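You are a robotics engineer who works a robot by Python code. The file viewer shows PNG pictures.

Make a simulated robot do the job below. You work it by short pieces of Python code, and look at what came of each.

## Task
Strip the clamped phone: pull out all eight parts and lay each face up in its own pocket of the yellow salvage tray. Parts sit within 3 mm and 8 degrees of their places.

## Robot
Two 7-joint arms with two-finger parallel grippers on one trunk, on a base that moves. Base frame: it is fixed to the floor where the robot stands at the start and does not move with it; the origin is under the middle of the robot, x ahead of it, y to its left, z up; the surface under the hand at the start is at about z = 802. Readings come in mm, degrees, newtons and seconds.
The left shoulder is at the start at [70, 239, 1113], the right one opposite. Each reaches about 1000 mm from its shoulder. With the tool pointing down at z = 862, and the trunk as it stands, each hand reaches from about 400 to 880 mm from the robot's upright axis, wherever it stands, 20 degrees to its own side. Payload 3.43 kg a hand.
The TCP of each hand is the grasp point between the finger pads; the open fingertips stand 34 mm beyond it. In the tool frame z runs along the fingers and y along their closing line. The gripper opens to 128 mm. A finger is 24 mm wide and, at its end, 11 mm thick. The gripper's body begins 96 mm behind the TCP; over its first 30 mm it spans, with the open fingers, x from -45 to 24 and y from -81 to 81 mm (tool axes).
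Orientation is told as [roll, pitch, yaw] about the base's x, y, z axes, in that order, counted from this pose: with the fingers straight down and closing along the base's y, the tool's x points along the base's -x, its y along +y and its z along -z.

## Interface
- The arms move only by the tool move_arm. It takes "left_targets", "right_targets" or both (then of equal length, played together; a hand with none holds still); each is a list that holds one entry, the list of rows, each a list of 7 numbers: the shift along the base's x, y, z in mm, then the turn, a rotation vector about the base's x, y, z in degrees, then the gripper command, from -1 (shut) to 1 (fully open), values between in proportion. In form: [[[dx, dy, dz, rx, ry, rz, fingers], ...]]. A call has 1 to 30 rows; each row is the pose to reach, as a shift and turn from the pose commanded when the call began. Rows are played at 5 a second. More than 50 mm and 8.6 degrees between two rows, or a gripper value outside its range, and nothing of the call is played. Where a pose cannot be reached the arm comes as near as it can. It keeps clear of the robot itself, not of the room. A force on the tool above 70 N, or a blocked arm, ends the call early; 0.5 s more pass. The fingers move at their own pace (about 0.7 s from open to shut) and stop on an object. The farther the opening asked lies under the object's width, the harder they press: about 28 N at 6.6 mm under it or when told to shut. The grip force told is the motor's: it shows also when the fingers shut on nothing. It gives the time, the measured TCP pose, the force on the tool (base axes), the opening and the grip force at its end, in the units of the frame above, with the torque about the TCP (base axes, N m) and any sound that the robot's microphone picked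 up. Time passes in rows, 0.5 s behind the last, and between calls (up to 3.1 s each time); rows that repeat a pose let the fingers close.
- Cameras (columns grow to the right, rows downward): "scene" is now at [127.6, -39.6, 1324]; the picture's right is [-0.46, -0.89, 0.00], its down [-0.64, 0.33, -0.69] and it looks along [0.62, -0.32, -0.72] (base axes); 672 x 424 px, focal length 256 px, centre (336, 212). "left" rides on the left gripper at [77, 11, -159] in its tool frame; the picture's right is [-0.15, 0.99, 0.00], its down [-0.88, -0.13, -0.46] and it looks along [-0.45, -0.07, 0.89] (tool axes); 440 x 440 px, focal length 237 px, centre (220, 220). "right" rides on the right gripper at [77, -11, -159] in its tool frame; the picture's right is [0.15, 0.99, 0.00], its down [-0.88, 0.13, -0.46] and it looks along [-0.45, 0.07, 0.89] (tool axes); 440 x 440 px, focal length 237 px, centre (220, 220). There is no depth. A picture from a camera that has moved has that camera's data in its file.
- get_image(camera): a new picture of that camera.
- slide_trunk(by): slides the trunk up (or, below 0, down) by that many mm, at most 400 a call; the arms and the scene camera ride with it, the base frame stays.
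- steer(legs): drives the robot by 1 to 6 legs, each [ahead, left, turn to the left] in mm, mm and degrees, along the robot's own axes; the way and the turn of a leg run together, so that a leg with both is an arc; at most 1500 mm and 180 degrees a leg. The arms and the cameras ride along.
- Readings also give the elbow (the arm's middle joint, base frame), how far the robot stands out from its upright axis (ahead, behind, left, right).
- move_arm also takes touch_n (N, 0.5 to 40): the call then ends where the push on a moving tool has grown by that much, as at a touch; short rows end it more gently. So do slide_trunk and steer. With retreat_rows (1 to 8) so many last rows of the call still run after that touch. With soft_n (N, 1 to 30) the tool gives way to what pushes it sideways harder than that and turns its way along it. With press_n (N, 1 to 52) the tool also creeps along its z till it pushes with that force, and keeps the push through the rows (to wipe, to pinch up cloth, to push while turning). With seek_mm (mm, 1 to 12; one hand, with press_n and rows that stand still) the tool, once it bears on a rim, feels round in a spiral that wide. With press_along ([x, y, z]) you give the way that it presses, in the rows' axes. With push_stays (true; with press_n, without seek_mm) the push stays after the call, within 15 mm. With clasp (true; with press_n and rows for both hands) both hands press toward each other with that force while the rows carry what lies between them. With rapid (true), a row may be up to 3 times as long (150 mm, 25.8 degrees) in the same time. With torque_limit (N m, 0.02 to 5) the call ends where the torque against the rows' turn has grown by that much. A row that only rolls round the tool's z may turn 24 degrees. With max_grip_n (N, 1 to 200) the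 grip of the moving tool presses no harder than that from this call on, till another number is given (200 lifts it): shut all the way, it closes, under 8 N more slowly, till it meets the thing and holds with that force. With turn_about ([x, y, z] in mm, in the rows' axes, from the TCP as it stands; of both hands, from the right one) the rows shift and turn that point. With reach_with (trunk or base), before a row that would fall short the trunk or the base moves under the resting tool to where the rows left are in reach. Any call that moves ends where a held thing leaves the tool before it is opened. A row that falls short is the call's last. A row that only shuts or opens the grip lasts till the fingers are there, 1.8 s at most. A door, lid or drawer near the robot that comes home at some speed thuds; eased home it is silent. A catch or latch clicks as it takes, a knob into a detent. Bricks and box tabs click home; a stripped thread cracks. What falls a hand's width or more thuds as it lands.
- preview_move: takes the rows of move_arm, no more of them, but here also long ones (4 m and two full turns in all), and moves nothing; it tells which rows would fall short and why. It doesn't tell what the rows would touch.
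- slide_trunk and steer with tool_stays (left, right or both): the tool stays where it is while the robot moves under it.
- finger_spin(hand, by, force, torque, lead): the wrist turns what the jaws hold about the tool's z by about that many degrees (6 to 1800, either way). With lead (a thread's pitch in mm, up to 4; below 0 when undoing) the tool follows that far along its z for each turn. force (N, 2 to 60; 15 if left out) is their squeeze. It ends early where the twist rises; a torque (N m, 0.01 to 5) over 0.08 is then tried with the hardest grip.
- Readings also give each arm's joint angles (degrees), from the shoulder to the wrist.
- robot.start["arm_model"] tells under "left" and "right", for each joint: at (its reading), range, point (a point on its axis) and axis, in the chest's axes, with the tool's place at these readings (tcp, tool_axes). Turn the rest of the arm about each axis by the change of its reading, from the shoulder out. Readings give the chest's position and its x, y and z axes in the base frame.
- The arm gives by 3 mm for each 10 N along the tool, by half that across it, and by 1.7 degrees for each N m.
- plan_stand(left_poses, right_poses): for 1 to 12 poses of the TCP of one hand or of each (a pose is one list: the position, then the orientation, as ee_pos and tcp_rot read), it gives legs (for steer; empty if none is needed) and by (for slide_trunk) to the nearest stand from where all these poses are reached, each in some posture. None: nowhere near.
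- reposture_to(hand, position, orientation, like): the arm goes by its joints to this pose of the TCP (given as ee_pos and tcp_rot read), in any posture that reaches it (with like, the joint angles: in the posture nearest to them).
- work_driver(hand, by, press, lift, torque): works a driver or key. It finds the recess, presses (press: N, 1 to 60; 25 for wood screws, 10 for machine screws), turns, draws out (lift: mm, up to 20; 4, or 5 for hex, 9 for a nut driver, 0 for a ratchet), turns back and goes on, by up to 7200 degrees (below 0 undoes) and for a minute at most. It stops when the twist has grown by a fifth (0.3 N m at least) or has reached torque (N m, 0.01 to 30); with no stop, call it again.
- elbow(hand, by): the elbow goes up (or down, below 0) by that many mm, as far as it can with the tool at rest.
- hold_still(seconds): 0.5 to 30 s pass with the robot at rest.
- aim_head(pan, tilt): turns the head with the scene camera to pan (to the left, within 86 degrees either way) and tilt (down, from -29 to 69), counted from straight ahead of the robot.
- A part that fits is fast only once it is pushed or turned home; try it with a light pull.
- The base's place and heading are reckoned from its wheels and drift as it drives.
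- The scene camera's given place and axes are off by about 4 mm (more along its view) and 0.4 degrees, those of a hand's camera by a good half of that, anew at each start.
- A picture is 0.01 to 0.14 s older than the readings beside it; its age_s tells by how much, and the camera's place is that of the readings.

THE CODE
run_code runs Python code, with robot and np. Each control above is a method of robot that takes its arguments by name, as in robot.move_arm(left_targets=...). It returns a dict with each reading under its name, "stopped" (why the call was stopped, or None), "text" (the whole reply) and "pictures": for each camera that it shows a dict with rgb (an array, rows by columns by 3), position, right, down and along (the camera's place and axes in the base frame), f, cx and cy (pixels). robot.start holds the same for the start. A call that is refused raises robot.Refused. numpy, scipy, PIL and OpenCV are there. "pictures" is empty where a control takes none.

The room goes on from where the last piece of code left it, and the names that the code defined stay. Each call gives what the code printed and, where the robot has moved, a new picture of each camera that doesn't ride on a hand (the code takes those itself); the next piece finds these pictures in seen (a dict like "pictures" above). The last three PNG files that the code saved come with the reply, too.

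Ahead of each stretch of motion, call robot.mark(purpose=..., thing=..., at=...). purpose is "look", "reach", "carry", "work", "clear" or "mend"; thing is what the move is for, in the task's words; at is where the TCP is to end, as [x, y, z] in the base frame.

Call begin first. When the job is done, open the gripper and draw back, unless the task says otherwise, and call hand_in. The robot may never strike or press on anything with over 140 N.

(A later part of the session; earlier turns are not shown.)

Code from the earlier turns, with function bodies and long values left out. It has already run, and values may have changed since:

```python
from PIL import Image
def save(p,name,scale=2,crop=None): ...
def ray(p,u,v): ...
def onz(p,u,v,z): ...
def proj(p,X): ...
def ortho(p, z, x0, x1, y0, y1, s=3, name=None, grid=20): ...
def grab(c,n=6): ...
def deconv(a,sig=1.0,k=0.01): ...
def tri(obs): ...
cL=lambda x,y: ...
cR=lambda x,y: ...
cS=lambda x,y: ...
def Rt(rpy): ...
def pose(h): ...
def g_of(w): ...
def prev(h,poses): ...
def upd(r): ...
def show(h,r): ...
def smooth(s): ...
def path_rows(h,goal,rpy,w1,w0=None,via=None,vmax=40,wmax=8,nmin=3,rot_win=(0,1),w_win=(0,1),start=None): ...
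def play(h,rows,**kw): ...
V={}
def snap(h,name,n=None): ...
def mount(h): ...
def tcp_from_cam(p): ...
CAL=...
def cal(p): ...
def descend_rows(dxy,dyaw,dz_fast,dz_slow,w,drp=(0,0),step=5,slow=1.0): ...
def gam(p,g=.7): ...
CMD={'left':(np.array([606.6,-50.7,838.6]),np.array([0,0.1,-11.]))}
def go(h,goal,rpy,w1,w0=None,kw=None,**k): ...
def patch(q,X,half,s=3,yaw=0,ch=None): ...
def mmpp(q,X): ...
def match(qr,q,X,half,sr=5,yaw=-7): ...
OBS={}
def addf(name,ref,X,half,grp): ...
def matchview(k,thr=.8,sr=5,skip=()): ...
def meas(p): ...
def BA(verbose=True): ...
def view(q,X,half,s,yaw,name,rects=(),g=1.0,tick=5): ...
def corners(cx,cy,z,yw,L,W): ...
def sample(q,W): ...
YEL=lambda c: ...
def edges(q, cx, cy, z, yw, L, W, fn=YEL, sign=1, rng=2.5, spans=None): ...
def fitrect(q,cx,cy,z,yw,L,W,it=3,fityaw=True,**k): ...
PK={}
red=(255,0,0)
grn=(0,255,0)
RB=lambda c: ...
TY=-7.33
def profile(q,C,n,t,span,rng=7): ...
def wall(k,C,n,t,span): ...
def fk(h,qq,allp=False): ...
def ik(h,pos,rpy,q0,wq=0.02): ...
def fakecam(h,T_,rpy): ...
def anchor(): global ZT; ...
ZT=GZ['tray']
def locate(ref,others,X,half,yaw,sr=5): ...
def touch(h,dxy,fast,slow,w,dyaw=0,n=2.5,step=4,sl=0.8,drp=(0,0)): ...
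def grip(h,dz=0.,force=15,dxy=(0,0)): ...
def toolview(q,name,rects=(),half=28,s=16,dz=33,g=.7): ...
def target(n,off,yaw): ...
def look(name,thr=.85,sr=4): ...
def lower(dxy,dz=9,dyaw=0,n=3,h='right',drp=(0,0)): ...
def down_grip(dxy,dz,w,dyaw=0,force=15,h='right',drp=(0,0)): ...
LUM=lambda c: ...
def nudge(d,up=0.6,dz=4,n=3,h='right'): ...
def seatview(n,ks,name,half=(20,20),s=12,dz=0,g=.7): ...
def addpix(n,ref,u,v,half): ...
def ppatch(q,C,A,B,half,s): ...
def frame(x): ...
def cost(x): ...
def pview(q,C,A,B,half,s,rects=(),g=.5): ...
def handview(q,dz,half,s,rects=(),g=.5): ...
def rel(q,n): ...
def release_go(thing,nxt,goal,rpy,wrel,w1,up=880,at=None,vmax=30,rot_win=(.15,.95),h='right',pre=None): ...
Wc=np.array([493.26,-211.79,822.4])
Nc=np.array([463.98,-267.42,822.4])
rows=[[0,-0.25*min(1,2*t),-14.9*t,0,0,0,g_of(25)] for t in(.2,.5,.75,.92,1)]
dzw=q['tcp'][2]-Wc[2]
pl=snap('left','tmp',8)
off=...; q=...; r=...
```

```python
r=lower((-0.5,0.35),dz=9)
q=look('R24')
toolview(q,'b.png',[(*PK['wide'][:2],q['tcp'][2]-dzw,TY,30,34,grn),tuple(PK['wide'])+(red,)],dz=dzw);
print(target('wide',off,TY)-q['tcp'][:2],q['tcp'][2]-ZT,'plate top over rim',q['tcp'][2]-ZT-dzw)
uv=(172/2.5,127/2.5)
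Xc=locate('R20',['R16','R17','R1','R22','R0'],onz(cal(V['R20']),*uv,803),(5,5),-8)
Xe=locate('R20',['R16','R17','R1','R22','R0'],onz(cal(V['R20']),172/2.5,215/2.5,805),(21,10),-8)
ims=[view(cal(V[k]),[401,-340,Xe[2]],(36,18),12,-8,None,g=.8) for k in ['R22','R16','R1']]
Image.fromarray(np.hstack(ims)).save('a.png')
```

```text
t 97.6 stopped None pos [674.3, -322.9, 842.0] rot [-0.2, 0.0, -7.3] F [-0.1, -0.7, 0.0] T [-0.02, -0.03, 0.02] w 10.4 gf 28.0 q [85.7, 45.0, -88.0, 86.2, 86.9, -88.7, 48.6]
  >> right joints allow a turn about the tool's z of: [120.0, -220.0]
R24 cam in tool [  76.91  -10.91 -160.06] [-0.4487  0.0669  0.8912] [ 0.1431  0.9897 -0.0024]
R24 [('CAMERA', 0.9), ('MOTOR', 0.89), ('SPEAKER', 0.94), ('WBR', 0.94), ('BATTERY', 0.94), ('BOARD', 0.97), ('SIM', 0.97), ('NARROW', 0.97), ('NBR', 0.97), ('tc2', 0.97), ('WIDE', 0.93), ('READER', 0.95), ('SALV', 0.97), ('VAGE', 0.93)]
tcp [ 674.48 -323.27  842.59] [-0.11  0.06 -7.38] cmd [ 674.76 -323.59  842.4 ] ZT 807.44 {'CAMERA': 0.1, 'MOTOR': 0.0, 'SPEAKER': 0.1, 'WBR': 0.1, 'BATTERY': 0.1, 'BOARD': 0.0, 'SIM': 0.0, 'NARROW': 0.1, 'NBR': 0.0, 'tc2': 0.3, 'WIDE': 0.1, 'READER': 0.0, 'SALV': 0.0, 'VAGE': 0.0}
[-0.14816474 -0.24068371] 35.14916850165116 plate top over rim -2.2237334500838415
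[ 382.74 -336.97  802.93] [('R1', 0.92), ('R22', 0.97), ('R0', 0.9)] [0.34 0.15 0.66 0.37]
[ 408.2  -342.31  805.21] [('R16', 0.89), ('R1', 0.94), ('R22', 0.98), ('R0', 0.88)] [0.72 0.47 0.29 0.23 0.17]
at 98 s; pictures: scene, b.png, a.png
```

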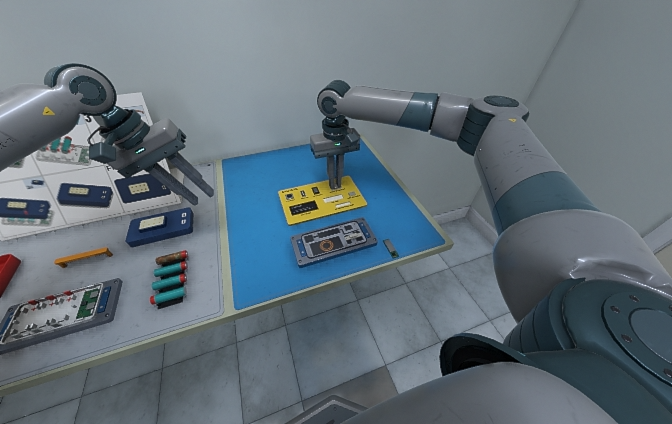

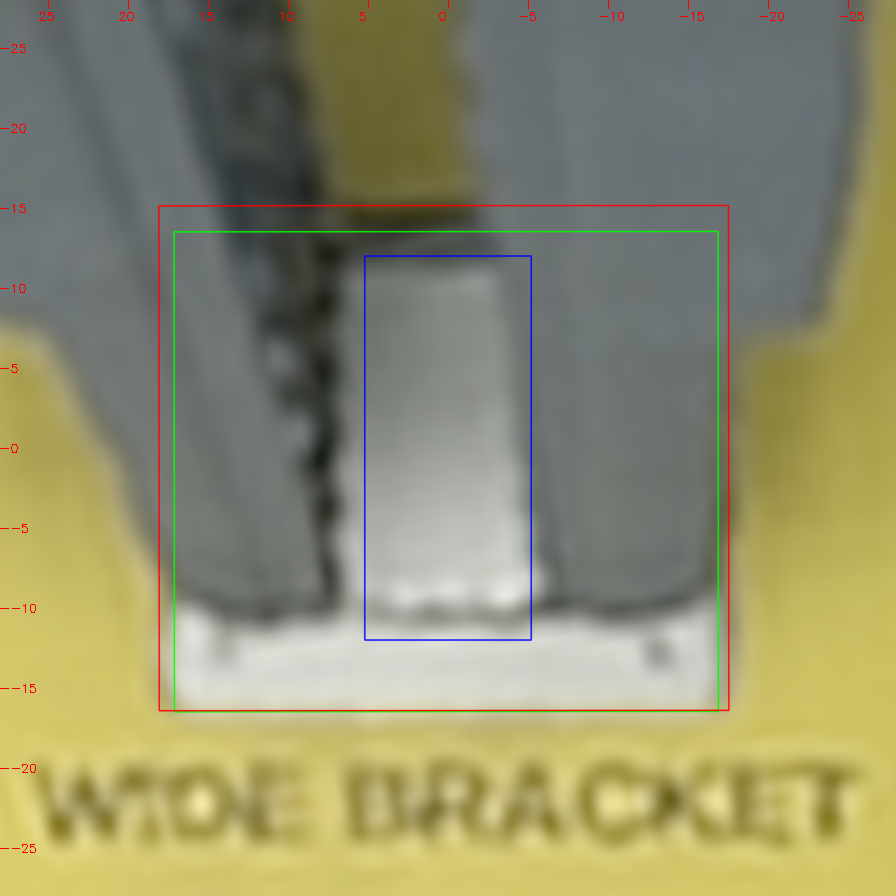

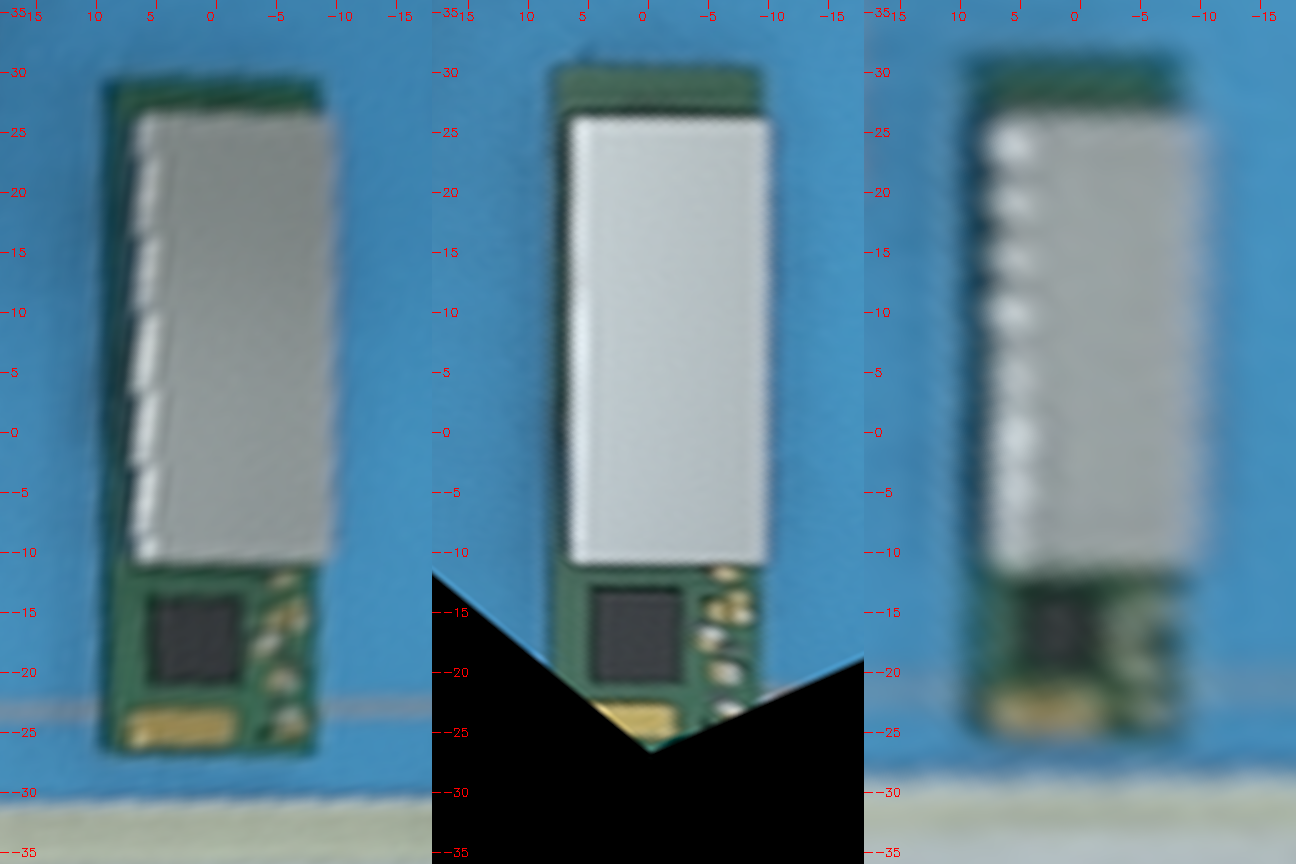

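```python
p0,rp=CMD['right']
robot.mark(purpose='clear',thing='wide bracket',at=[674.5,-323.3,845])
r=play('right',[[0,0,1.2,0,0,0,-1],[0,0,1.5,0,0,0,-1],[0,0,1.7,0,0,0,g_of(20)],[0,0,2.2,0,0,0,g_of(20)]]); CMD['right']=(p0+[0,0,2.2],rp)
Bd=np.array([402.0,-341.65,805.2])
robot.mark(purpose='reach',thing='board',at=[403,-342.1,838.3])
r=go('right',[403.3,-342.6,856],[0,0,-8.4],29,20,via=[[p0[0],p0[1],915],[403,-342.4,925]],vmax=42,w_win=(.3,.8))
q=look('R25',thr=.89); save(q,'r.png',2.5)
toolview(q,'b.png',[(*Bd,-8.4,57,17,grn)],dz=q['tcp'][2]-Bd[2],half=42,s=11);
pl=snap('left','LP6',12); matchview('LP6',sr=3,thr=.9); BA(0); anchor()
seatview('wide',['LP6','LP5'],'c.png',half=(24,24),s=13)
```

```text
t 98.7 stopped None pos [674.9, -323.9, 843.2] rot [0.0, 0.3, -7.3] F [-0.7, -1.1, 2.7] T [-0.03, 0.0, 0.02] w 19.8 gf 0.1 q [85.7, 44.9, -88.0, 85.8, 87.0, -88.8, 48.3]
  >> right joints allow a turn about the tool's z of: [120.0, -220.0]
t 101.7 stopped None pos [404.7, -342.8, 854.7] rot [-0.1, 0.0, -8.3] F [-0.3, 0.4, 0.0] T [-0.03, 0.0, -0.01] w 28.7 gf 0.1 q [86.0, 71.7, -89.0, 138.0, 86.9, -89.0, 74.5]
  >> right joints allow a turn about the tool's z of: [90.0, -240.0]
R25 cam in tool [  76.54   -9.73 -159.78] [-0.4506  0.067   0.8902] [ 1.453e-01  9.894e-01 -7.000e-04]
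R25 [('bLN', 0.96), ('bLF', 0.96), ('g1', 0.93)]
tcp [ 404.98 -341.7   855.14] [-0.04 -0.02 -8.32] cmd [ 403.3 -342.6  856. ] ZT 807.43 {'bLN': 0.2, 'bLF': 0.2, 'g1': 0.9}
LP6 cam in tool [  76.04    9.43 -159.49] [-0.4494 -0.064   0.891 ] [-0.1457  0.9893 -0.0025]
LP6 [('CAMERA', 0.92), ('MOTOR', 0.94), ('SPEAKER', 0.93), ('WBR', 0.93), ('BATTERY', 0.91), ('BOARD', 0.94), ('SIM', 0.94), ('NARROW', 0.94), ('NBR', 0.94), ('tc1', 0.9), ('tc2', 0.97), ('bLN', 0.96), ('bLF', 0.95), ('g1', 0.94), ('g2', 0.93), ('g5', 0.95), ('g6', 0.94), ('g7', 0.95), ('WIDE', 0.94)]
at 102 s; pictures: scene, r.png, b.png, c.png
```

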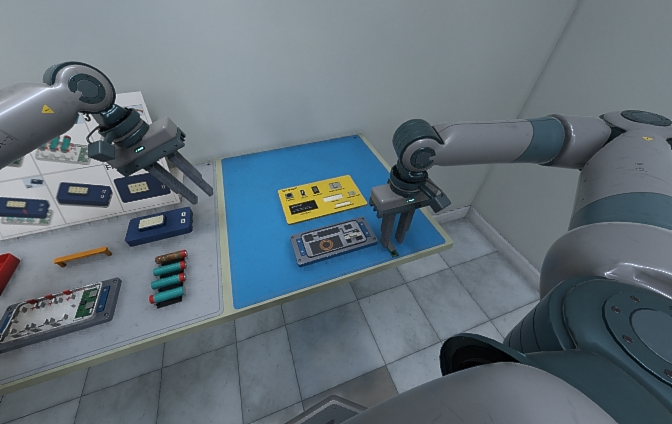

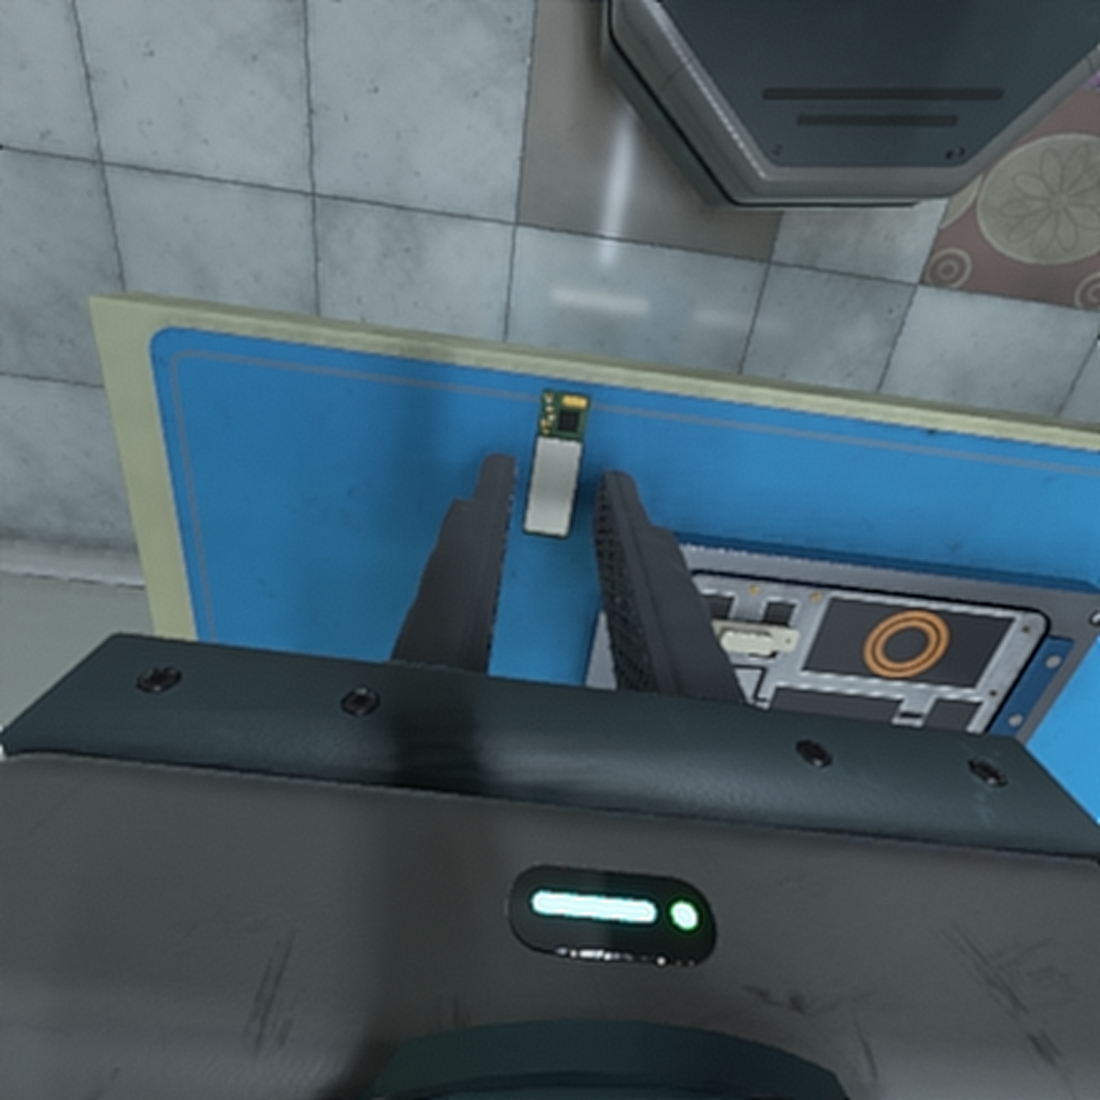

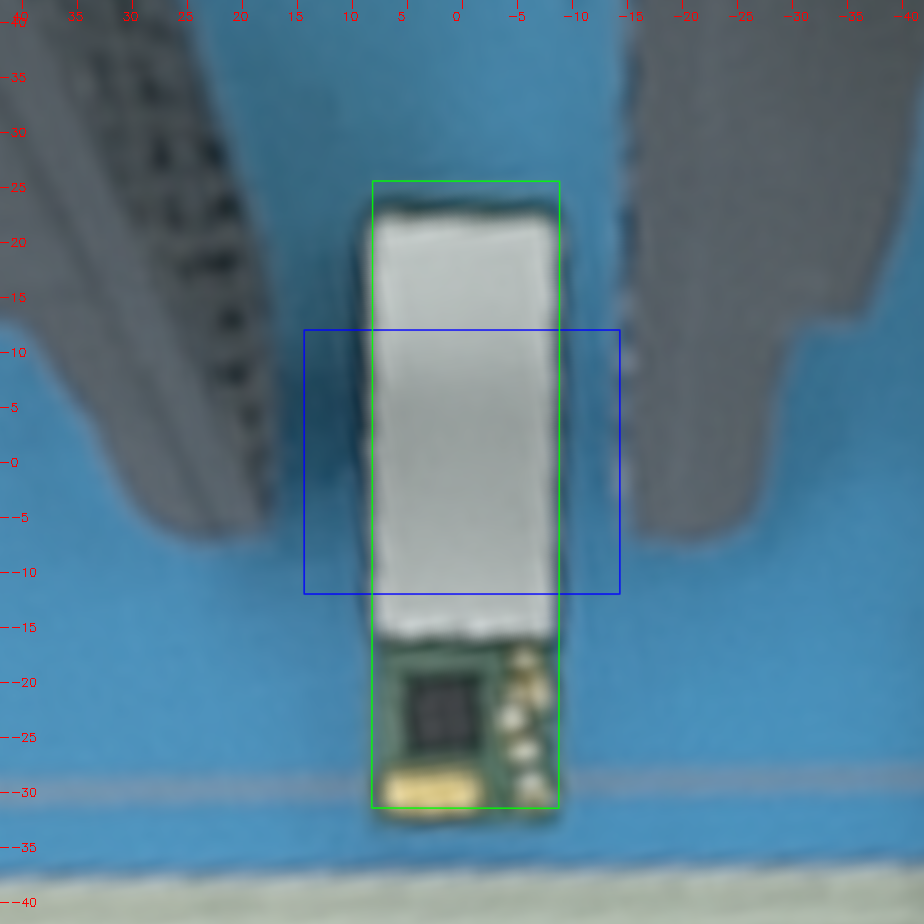

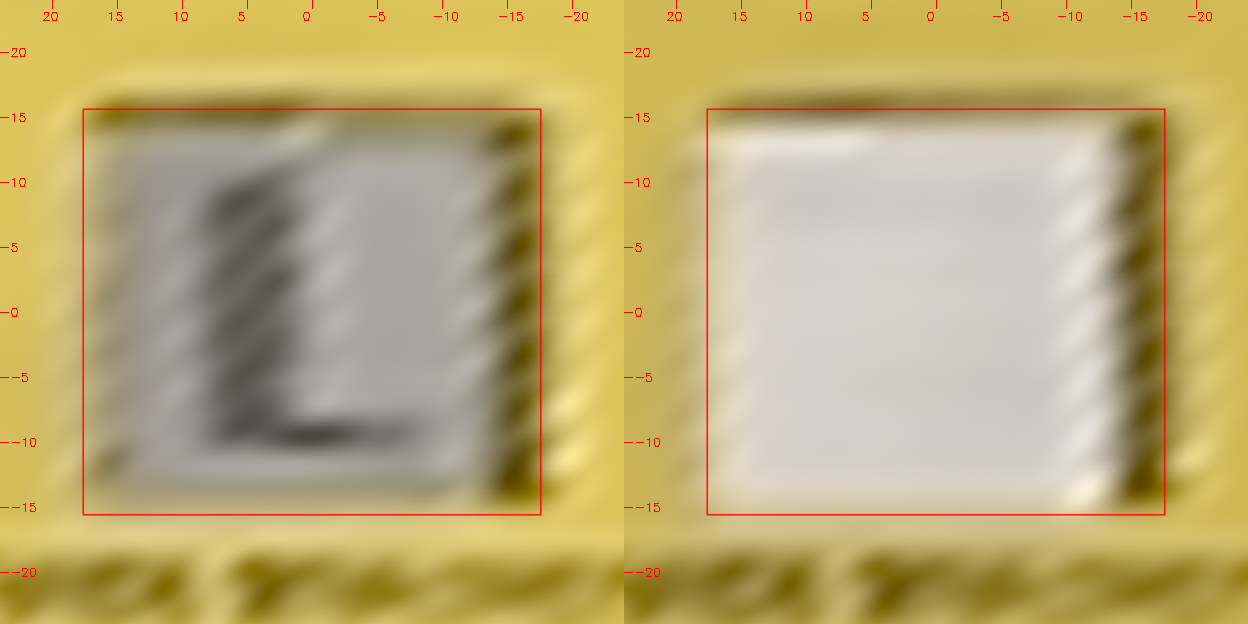

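```python
OBS.pop(('g1','R25'),None)
rows=[[-2.6*min(1,2*t),-0.3*min(1,2*t),-17.1*t,0,0,0,g_of(29)] for t in(.2,.48,.75,.92,1)]
r=play('right',rows,touch_n=3); CMD['right']=(CMD['right'][0]+[-2.6,-.3,-17.1],CMD['right'][1])
if not r['stopped']:
    r=grip('right',force=15)
q=look('R26',thr=.89)
dzd=q['tcp'][2]-Bd[2]; print(dzd)
toolview(q,'b.png',[(*Bd,-8.4,57,17,grn)],dz=dzd,half=42,s=11);
```

```text
t 103.3 stopped None pos [401.3, -343.5, 839.1] rot [-0.1, 0.0, -8.3] F [-0.9, 0.1, -1.0] T [0.01, -0.01, 0.0] w 28.7 gf 0.1 q [83.9, 72.1, -89.9, 138.2, 84.2, -87.5, 74.5]
  >> right joints allow a turn about the tool's z of: [90.0, -240.0]
t 104.7 stopped None pos [401.2, -343.4, 839.1] rot [0.0, 0.1, -8.3] F [0.4, -0.1, 0.7] T [0.01, -0.04, 0.01] w 15.5 gf 13.7 q [83.8, 72.1, -89.9, 138.1, 84.4, -87.4, 74.4]
  >> left_mean force: [0.06, 0.18, -0.1]
  >> right_mean force: [-0.11, 0.0, 0.31]
  >> right joints allow a turn about the tool's z of: [90.0, -240.0]
R26 cam in tool [  76.61  -11.54 -158.67] [-0.4515  0.0689  0.8896] [ 0.1473  0.9891 -0.0018]
R26 [('bLF', 0.9), ('g1', 0.94)]
tcp [ 401.33 -343.54  838.65] [ 0.07  0.05 -8.28] cmd [ 400.7 -342.9  838.9] ZT 807.49 {'bLF': 0.6, 'g1': 0.8}
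33.4504654399434
at 105 s; pictures: scene, b.png
```

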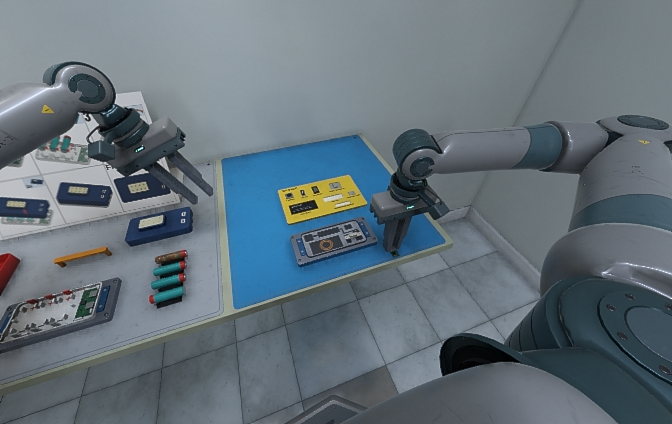

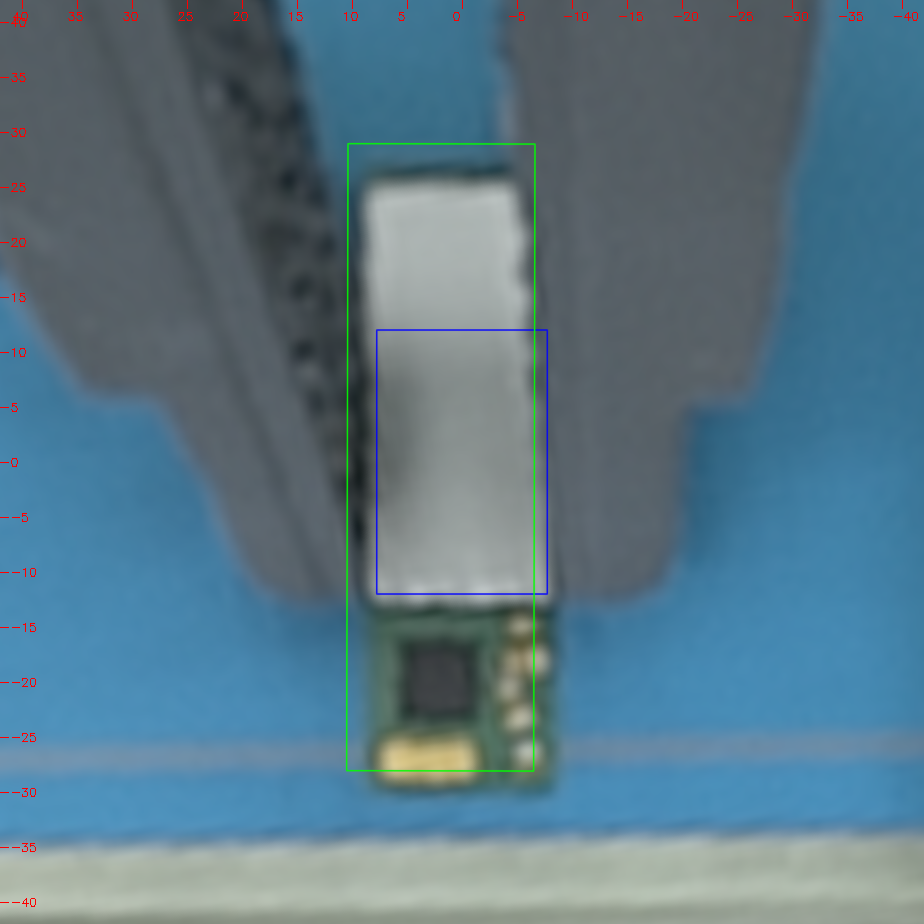

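```python
for k in [k for k in OBS if k[1]=='R26']: del OBS[k]
robot.mark(purpose='carry',thing='board',at=[627,-293,843])
off=(-0.1,0.35); YD=TY+90; tg=target('board',off,YD)+[0.4,0]
p0=CMD['right'][0]
r=go('right',[*tg,850.5],[0,0,YD],0,via=[[p0[0],p0[1],895],[p0[0]+20,p0[1]+5,915],[tg[0],tg[1],905]],vmax=40,rot_win=(.15,.95))
q=look('R27'); save(q,'r.png',2.5)
toolview(q,'b.png',[(*PK['board'][:2],q['tcp'][2]-dzd-3.8,TY,17.6,57.6,grn),tuple(PK['board'])+(red,)],dz=dzd+3.8,half=42,s=11);
print(target('board',off,YD)-q['tcp'][:2], CAL['right'])
print(fitrect(q,*PK['narrow'],fityaw=False).round(2),PK['narrow'].round(2))
```

```text
t 108.8 stopped None pos [626.7, -294.2, 848.7] rot [0.3, -0.1, 82.5] F [0.2, -0.6, 0.0] T [0.01, -0.03, -0.02] w 15.5 gf 13.9 q [86.2, 47.4, -87.7, 97.9, 87.3, -89.8, -32.0]
  >> right joints allow a turn about the tool's z of: [200.0, -140.0]
R27 cam in tool [  74.83  -10.86 -160.49] [-0.4516  0.0651  0.8898] [0.1451 0.9894 0.0011]
R27 [('NARROW', 0.92), ('NBR', 0.93), ('tc2', 0.97), ('g2', 0.94), ('READER', 0.92)]
tcp [ 627.13 -293.51  849.78] [ 0.27 -0.13 82.52] cmd [ 627.37 -292.94  850.5 ] ZT 807.5 {'NARROW': 0.1, 'NBR': 0.0, 'tc2': 0.2, 'g2': 0.1, 'READER': 0.1}
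[-0.27865539  0.60661363] {'c': array([  76.3957324 ,  -13.38804221, -160.43721918]), 'rv': array([-0.08649689,  0.18503605, -0.10625959])}
[ 590.82 -307.01  807.5    -7.33   11.46   45.16] [ 590.72 -306.39  807.5    -7.33   11.2    45.2 ]
at 109 s; pictures: scene, r.png, b.png
```

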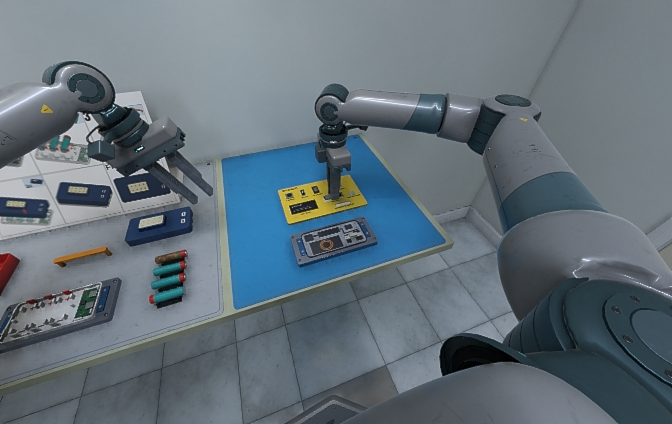

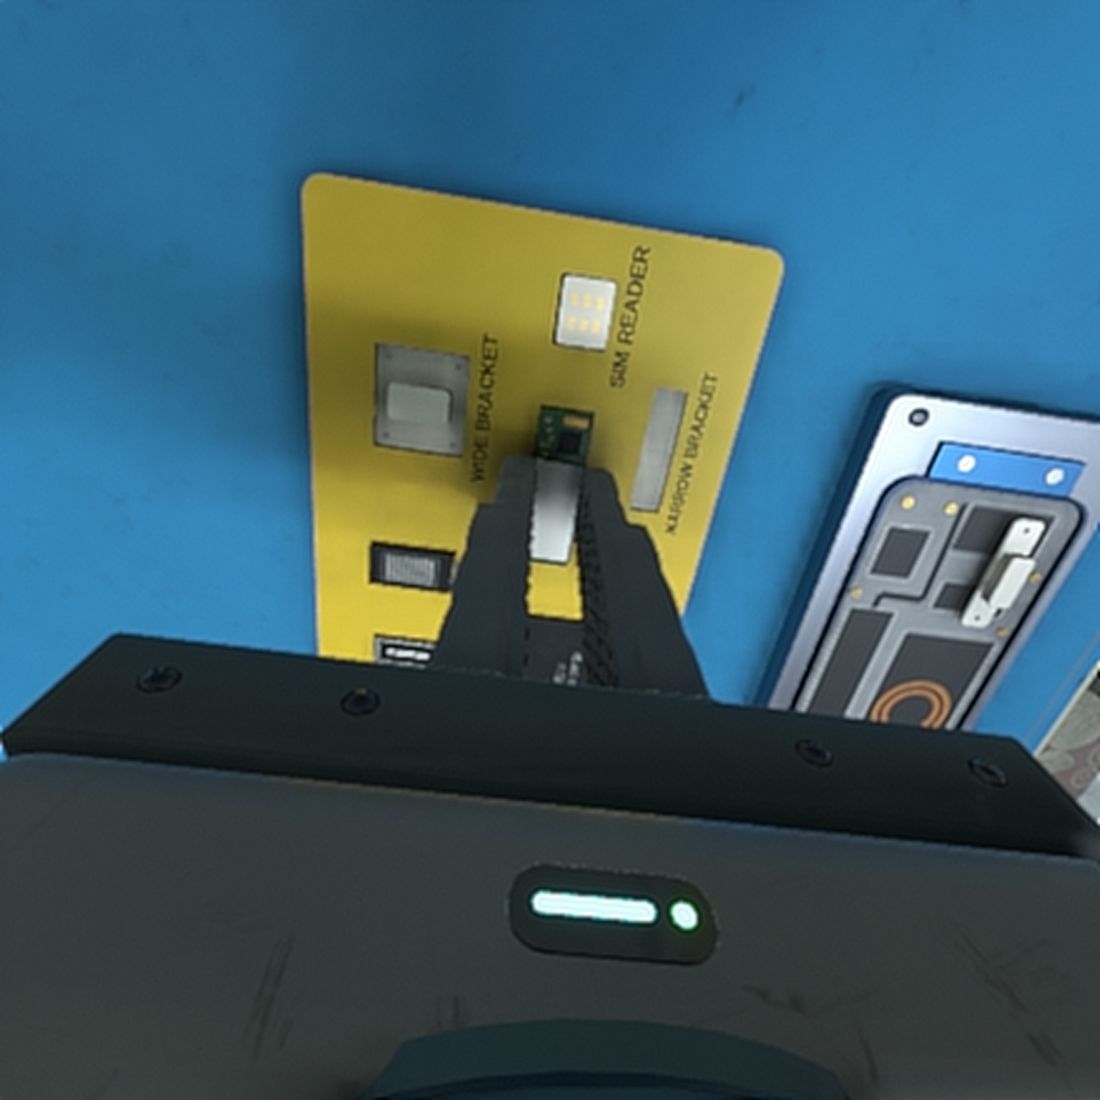

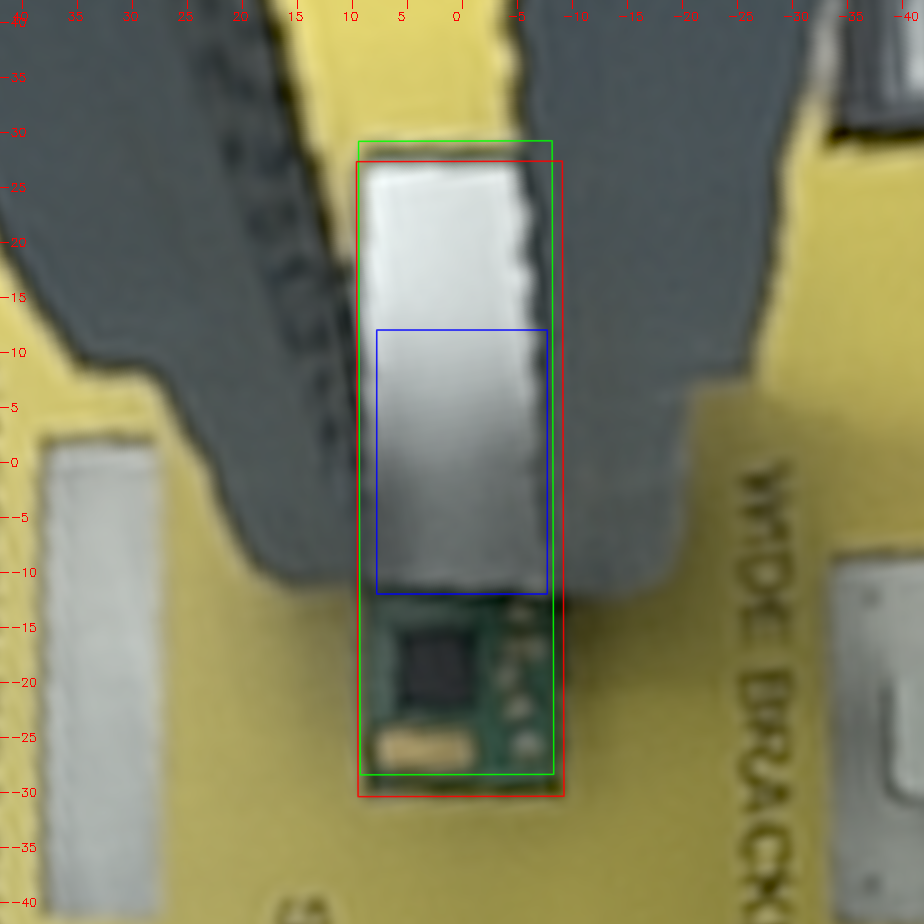

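```python
r=lower((-0.2,0.55),dz=10.5,dyaw=0.1)
q=look('R28')
toolview(q,'b.png',[(*PK['board'][:2],q['tcp'][2]-dzd-3.8,TY,17.6,57.6,grn),tuple(PK['board'])+(red,)],dz=dzd+3.8,half=42,s=11);
print(target('board',off,YD)-q['tcp'][:2],q['tcp'][2]-ZT)
```

```text
t 111.2 stopped stopped in row 10 (right hand): the force on the tool changed by as much as was asked; the commanded pose now lies on the row's line, as far along as the tool got pos [627.7, -292.3, 844.5] rot [0.3, -0.1, 82.4] F [-0.3, -0.8, 1.4] T [0.01, 0.01, 0.0] w 15.5 gf 14.0 q [85.7, 47.2, -87.7, 97.8, 87.0, -89.4, -32.0]
  >> right joints allow a turn about the tool's z of: [200.0, -140.0]
  >> stopped in row 10 (right hand): the force on the tool changed by as much as was asked; the commanded pose now lies on the row's line, as far along as the tool got
R28 cam in tool [  75.31   -9.55 -159.68] [-0.4506  0.0653  0.8903] [0.1476 0.9891 0.0021]
R28 [('NARROW', 0.94), ('NBR', 0.95), ('tc2', 0.97), ('g2', 0.92), ('READER', 0.93)]
tcp [ 627.37 -291.96  845.08] [ 0.24 -0.11 82.51] cmd [ 627.17 -292.39  844.5 ] ZT 807.52 {'NARROW': 0.1, 'NBR': 0.0, 'tc2': 0.2, 'g2': 0.1, 'READER': 0.1}
[-0.60887789 -0.88096475] 37.55709466650001
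at 111 s; pictures: scene, b.png
```

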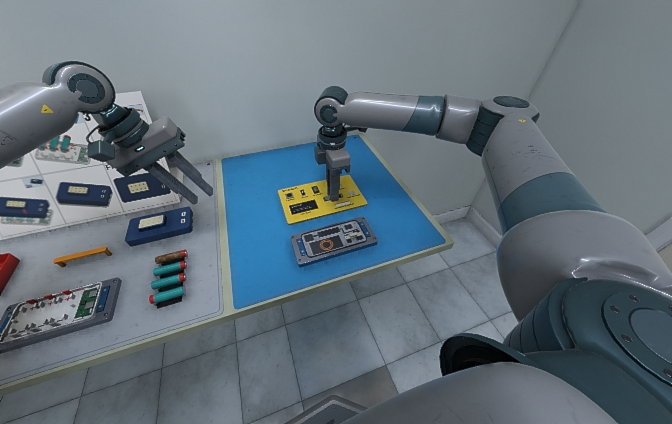

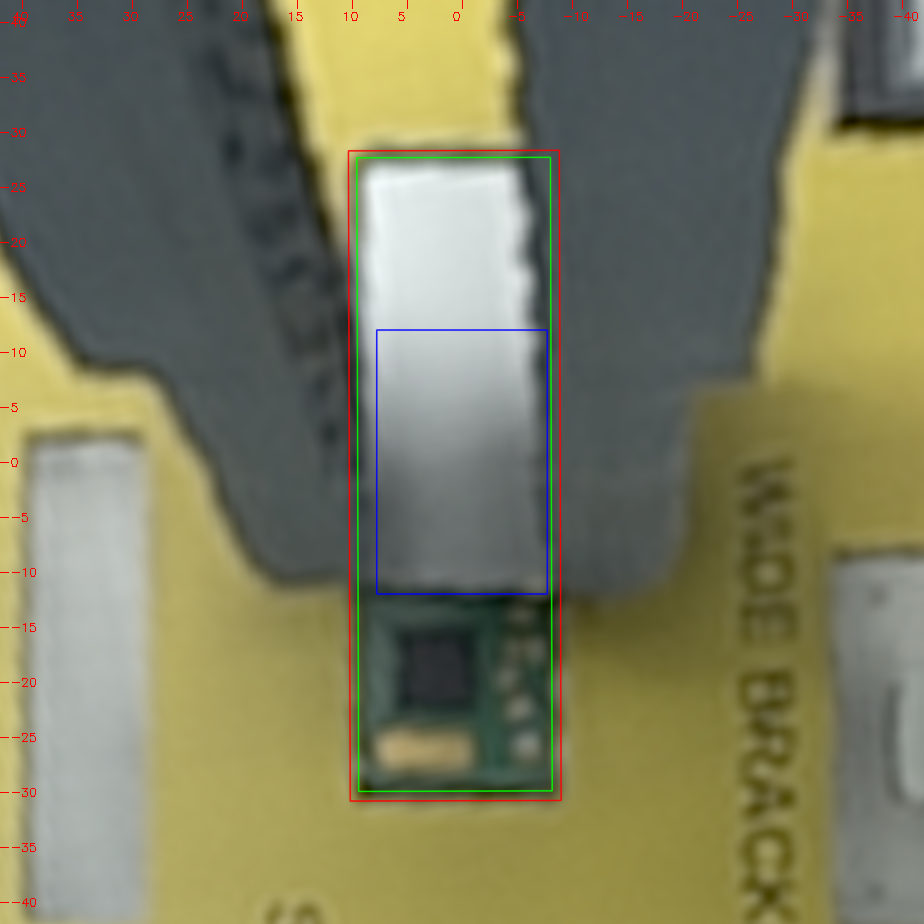

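```python
r=nudge((-0.5,-0.8),up=0.5,dz=6)
q=look('R29')
toolview(q,'b.png',[(*PK['board'][:2],q['tcp'][2]-dzd-3.8,TY,17.6,57.6,grn),tuple(PK['board'])+(red,)],dz=dzd+3.8,half=42,s=11);
print(target('board',off,YD)-q['tcp'][:2],q['tcp'][2]-ZT)
```

```text
t 113.4 stopped stopped in row 8 (right hand): the force on the tool changed by as much as was asked; the commanded pose now lies on the row's line, as far along as the tool got pos [627.2, -292.9, 843.0] rot [0.3, 0.0, 82.4] F [-1.2, 0.0, 0.9] T [-0.02, 0.0, 0.01] w 15.5 gf 13.9 q [85.5, 47.2, -87.7, 97.8, 86.8, -89.4, -32.0]
  >> right joints allow a turn about the tool's z of: [200.0, -140.0]
  >> stopped in row 8 (right hand): the force on the tool changed by as much as was asked; the commanded pose now lies on the row's line, as far along as the tool got
R29 cam in tool [  76.62   -9.39 -158.75] [-0.4512  0.0668  0.89  ] [0.1495 0.9888 0.0016]
R29 [('NARROW', 0.94), ('NBR', 0.94), ('tc2', 0.97), ('g2', 0.94), ('READER', 0.92)]
tcp [ 627.07 -292.24  843.33] [ 2.500e-01 -4.000e-02  8.254e+01] cmd [ 626.67 -293.19  843.  ] ZT 807.51 {'NARROW': 0.1, 'NBR': 0.0, 'tc2': 0.2, 'g2': 0.0, 'READER': 0.0}
[-0.36292481 -0.64106987] 35.817433245319535
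at 113 s; pictures: scene, b.png
```

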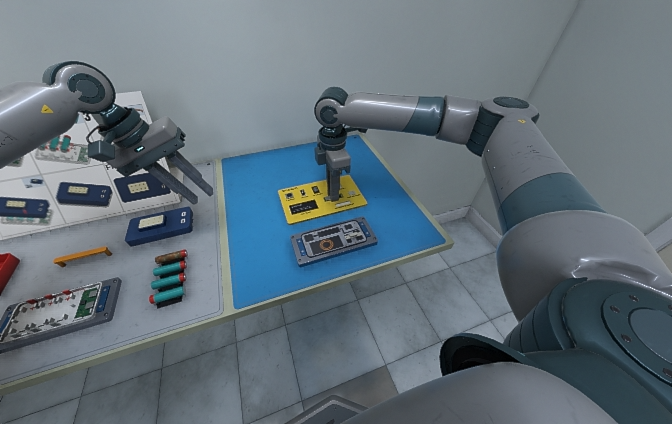

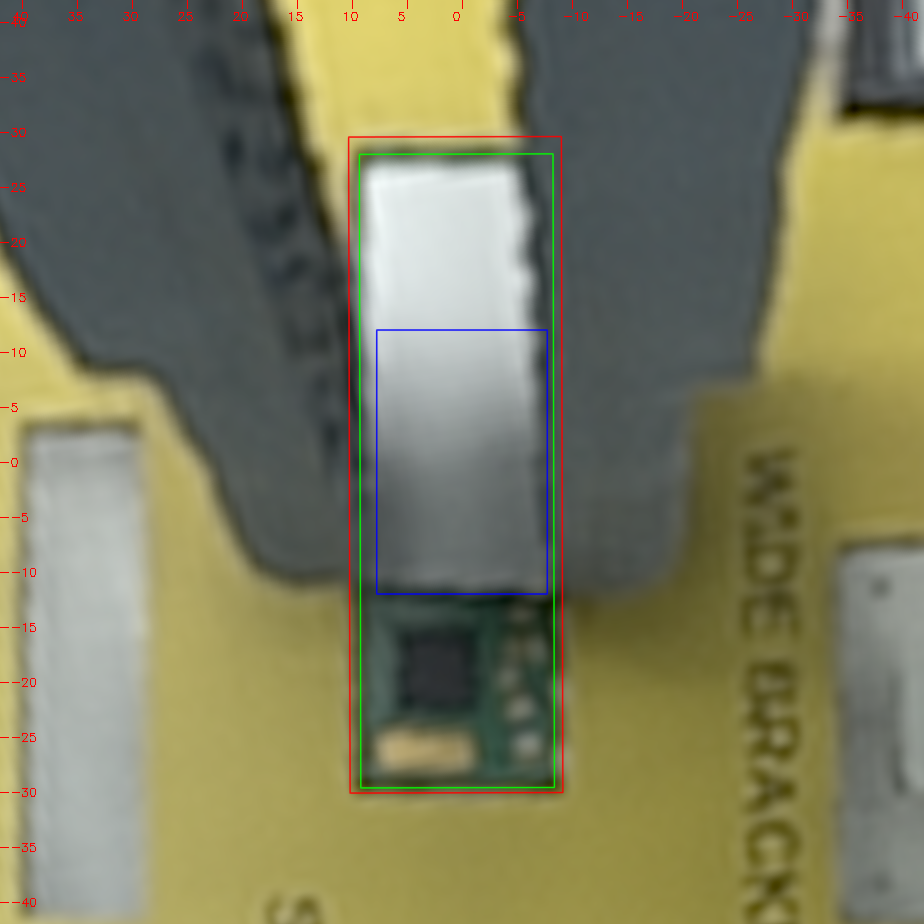

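```python
r=release_go('board','narrow bracket',[Nc[0]+0.3,Nc[1]-0.4,873],[0,0,YD],25,21,up=905,at=[Nc[0],Nc[1],860.3],vmax=35)
q=look('R30',thr=.9); save(q,'r.png',2.5)
toolview(q,'b.png',[(*Nc,TY,10,44,grn)],dz=q['tcp'][2]-Nc[2],g=1.0);
pl=snap('left','LP7',12); matchview('LP7',sr=3,thr=.9); BA(0); anchor()
seatview('board',['LP7','R30'],'c.png',half=(16,36),s=9)
```

```text
t 114.2 stopped None pos [626.7, -293.3, 844.0] rot [0.4, -0.1, 82.4] F [-0.1, -0.1, 0.0] T [0.0, 0.01, 0.0] w 25.1 gf 0.0 q [85.5, 47.2, -87.6, 97.7, 86.9, -89.5, -32.0]
  >> right joints allow a turn about the tool's z of: [200.0, -140.0]
t 116.7 stopped None pos [463.7, -267.3, 873.3] rot [0.1, -0.2, 82.5] F [0.6, -0.3, 0.6] T [0.02, -0.01, -0.02] w 22.4 gf 0.0 q [87.2, 56.8, -86.2, 130.2, 89.6, -92.0, -9.2]
  >> right joints allow a turn about the tool's z of: [180.0, -160.0]
R30 cam in tool [  77.28  -10.67 -159.69] [-0.449   0.0665  0.891 ] [ 1.456e-01  9.894e-01 -6.000e-04]
R30 [('MOTOR', 0.91), ('SPEAKER', 0.96), ('BOARD', 0.94), ('SIM', 0.97), ('NARROW', 0.94), ('NBR', 0.96), ('WIDE', 0.92), ('READER', 0.93)]
tcp [ 463.72 -267.12  874.04] [ 7.000e-02 -1.500e-01  8.258e+01] cmd [ 464.28 -267.82  873.  ] ZT 807.49 {'MOTOR': 0.1, 'SPEAKER': 0.1, 'BOARD': 0.1, 'SIM': 0.0, 'NARROW': 0.0, 'NBR': 0.1, 'WIDE': 0.1, 'READER': 0.1}
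LP7 cam in tool [  76.04    9.43 -159.49] [-0.4495 -0.0642  0.891 ] [-0.1458  0.9893 -0.0024]
LP7 [('CAMERA', 0.91), ('MOTOR', 0.95), ('SPEAKER', 0.93), ('WBR', 0.93), ('BATTERY', 0.9), ('BOARD', 0.95), ('SIM', 0.94), ('NARROW', 0.96), ('NBR', 0.95), ('tc1', 0.9), ('tc2', 0.97), ('bLN', 0.97), ('bLF', 0.94), ('g1', 0.93), ('g2', 0.95), ('g6', 0.9), ('g7', 0.93), ('WIDE', 0.93)]
at 117 s; pictures: scene, r.png, b.png, c.png
```

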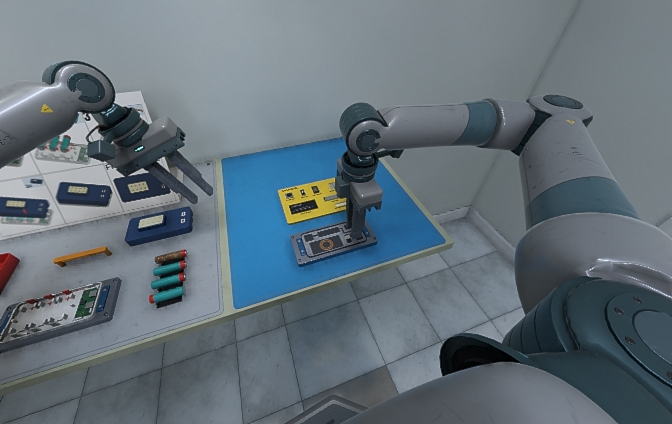

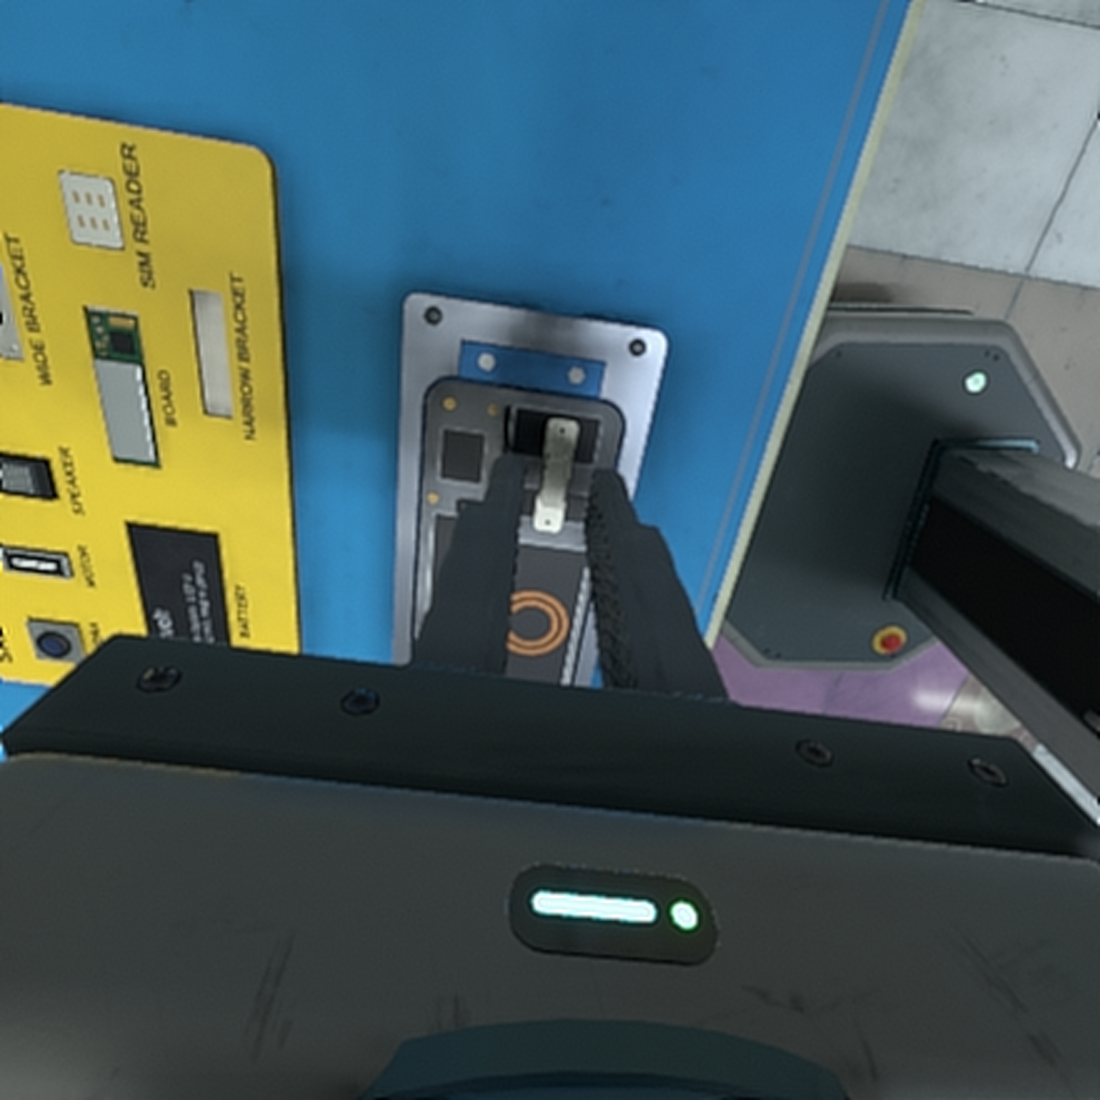

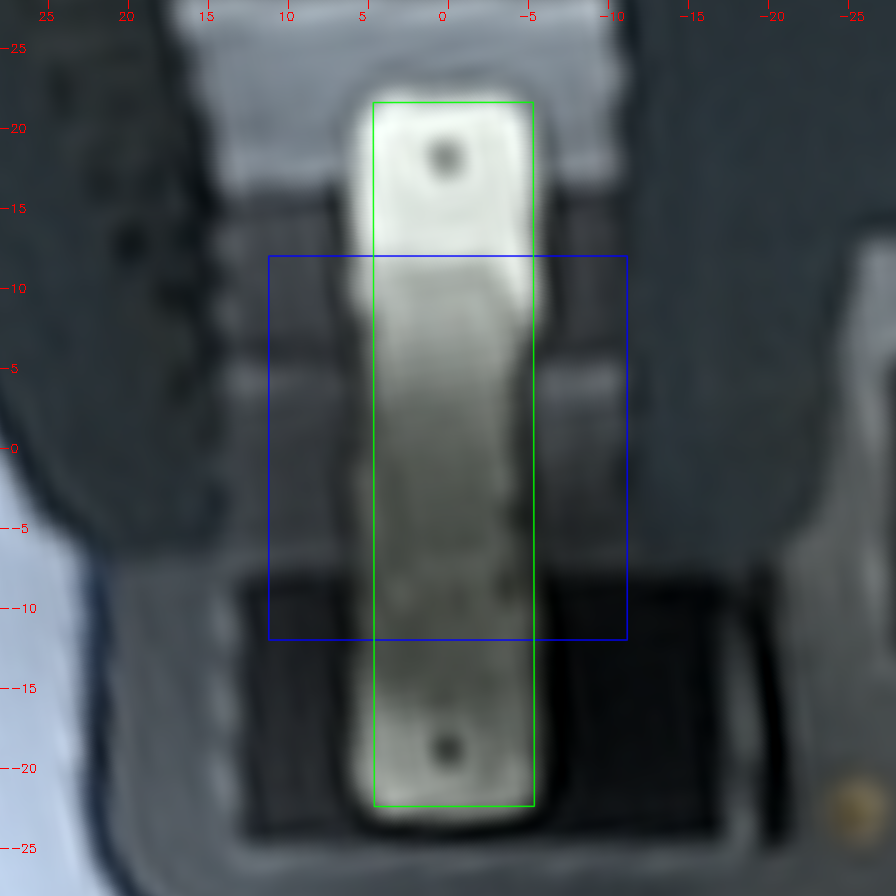

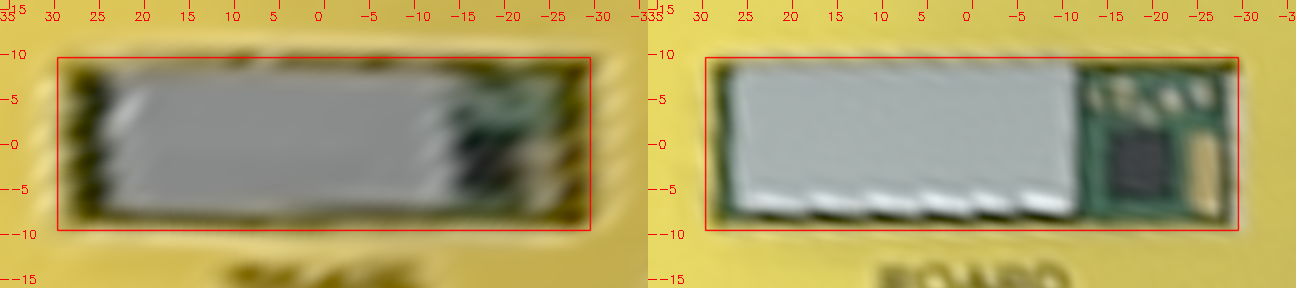

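```python
r=down_grip((0,-0.2),-13.8,22.4,force=200)
q=look('R31',thr=.9)
dzn=q['tcp'][2]-Nc[2]; print(dzn)
toolview(q,'b.png',[(*Nc,TY,10,44,grn)],dz=dzn,g=.8);
```

```text
t 118.5 stopped None pos [464.8, -268.2, 858.7] rot [0.3, -0.3, 82.6] F [-0.7, -0.1, 0.1] T [0.03, 0.01, -0.03] w 6.7 gf 27.8 q [85.6, 56.8, -86.8, 129.9, 87.8, -91.0, -9.6]
  >> left_mean force: [-0.02, 0.2, 0.48]
  >> right_mean force: [0.22, -0.24, 0.17]
  >> right joints allow a turn about the tool's z of: [180.0, -160.0]
  >> heard: pop
R31 cam in tool [  76.38  -11.01 -160.16] [-0.4478  0.0652  0.8917] [0.1459 0.9893 0.001 ]
R31 [('MOTOR', 0.9), ('SPEAKER', 0.96), ('BOARD', 0.93), ('SIM', 0.97), ('NARROW', 0.95), ('NBR', 0.96), ('READER', 0.94)]
tcp [ 464.99 -267.48  859.49] [ 0.23 -0.23 82.65] cmd [ 464.28 -268.02  859.2 ] ZT 807.51 {'MOTOR': 0.0, 'SPEAKER': 0.0, 'BOARD': 0.1, 'SIM': 0.0, 'NARROW': 0.1, 'NBR': 0.0, 'READER': 0.0}
37.087619338468016
at 119 s; pictures: scene, b.png
```

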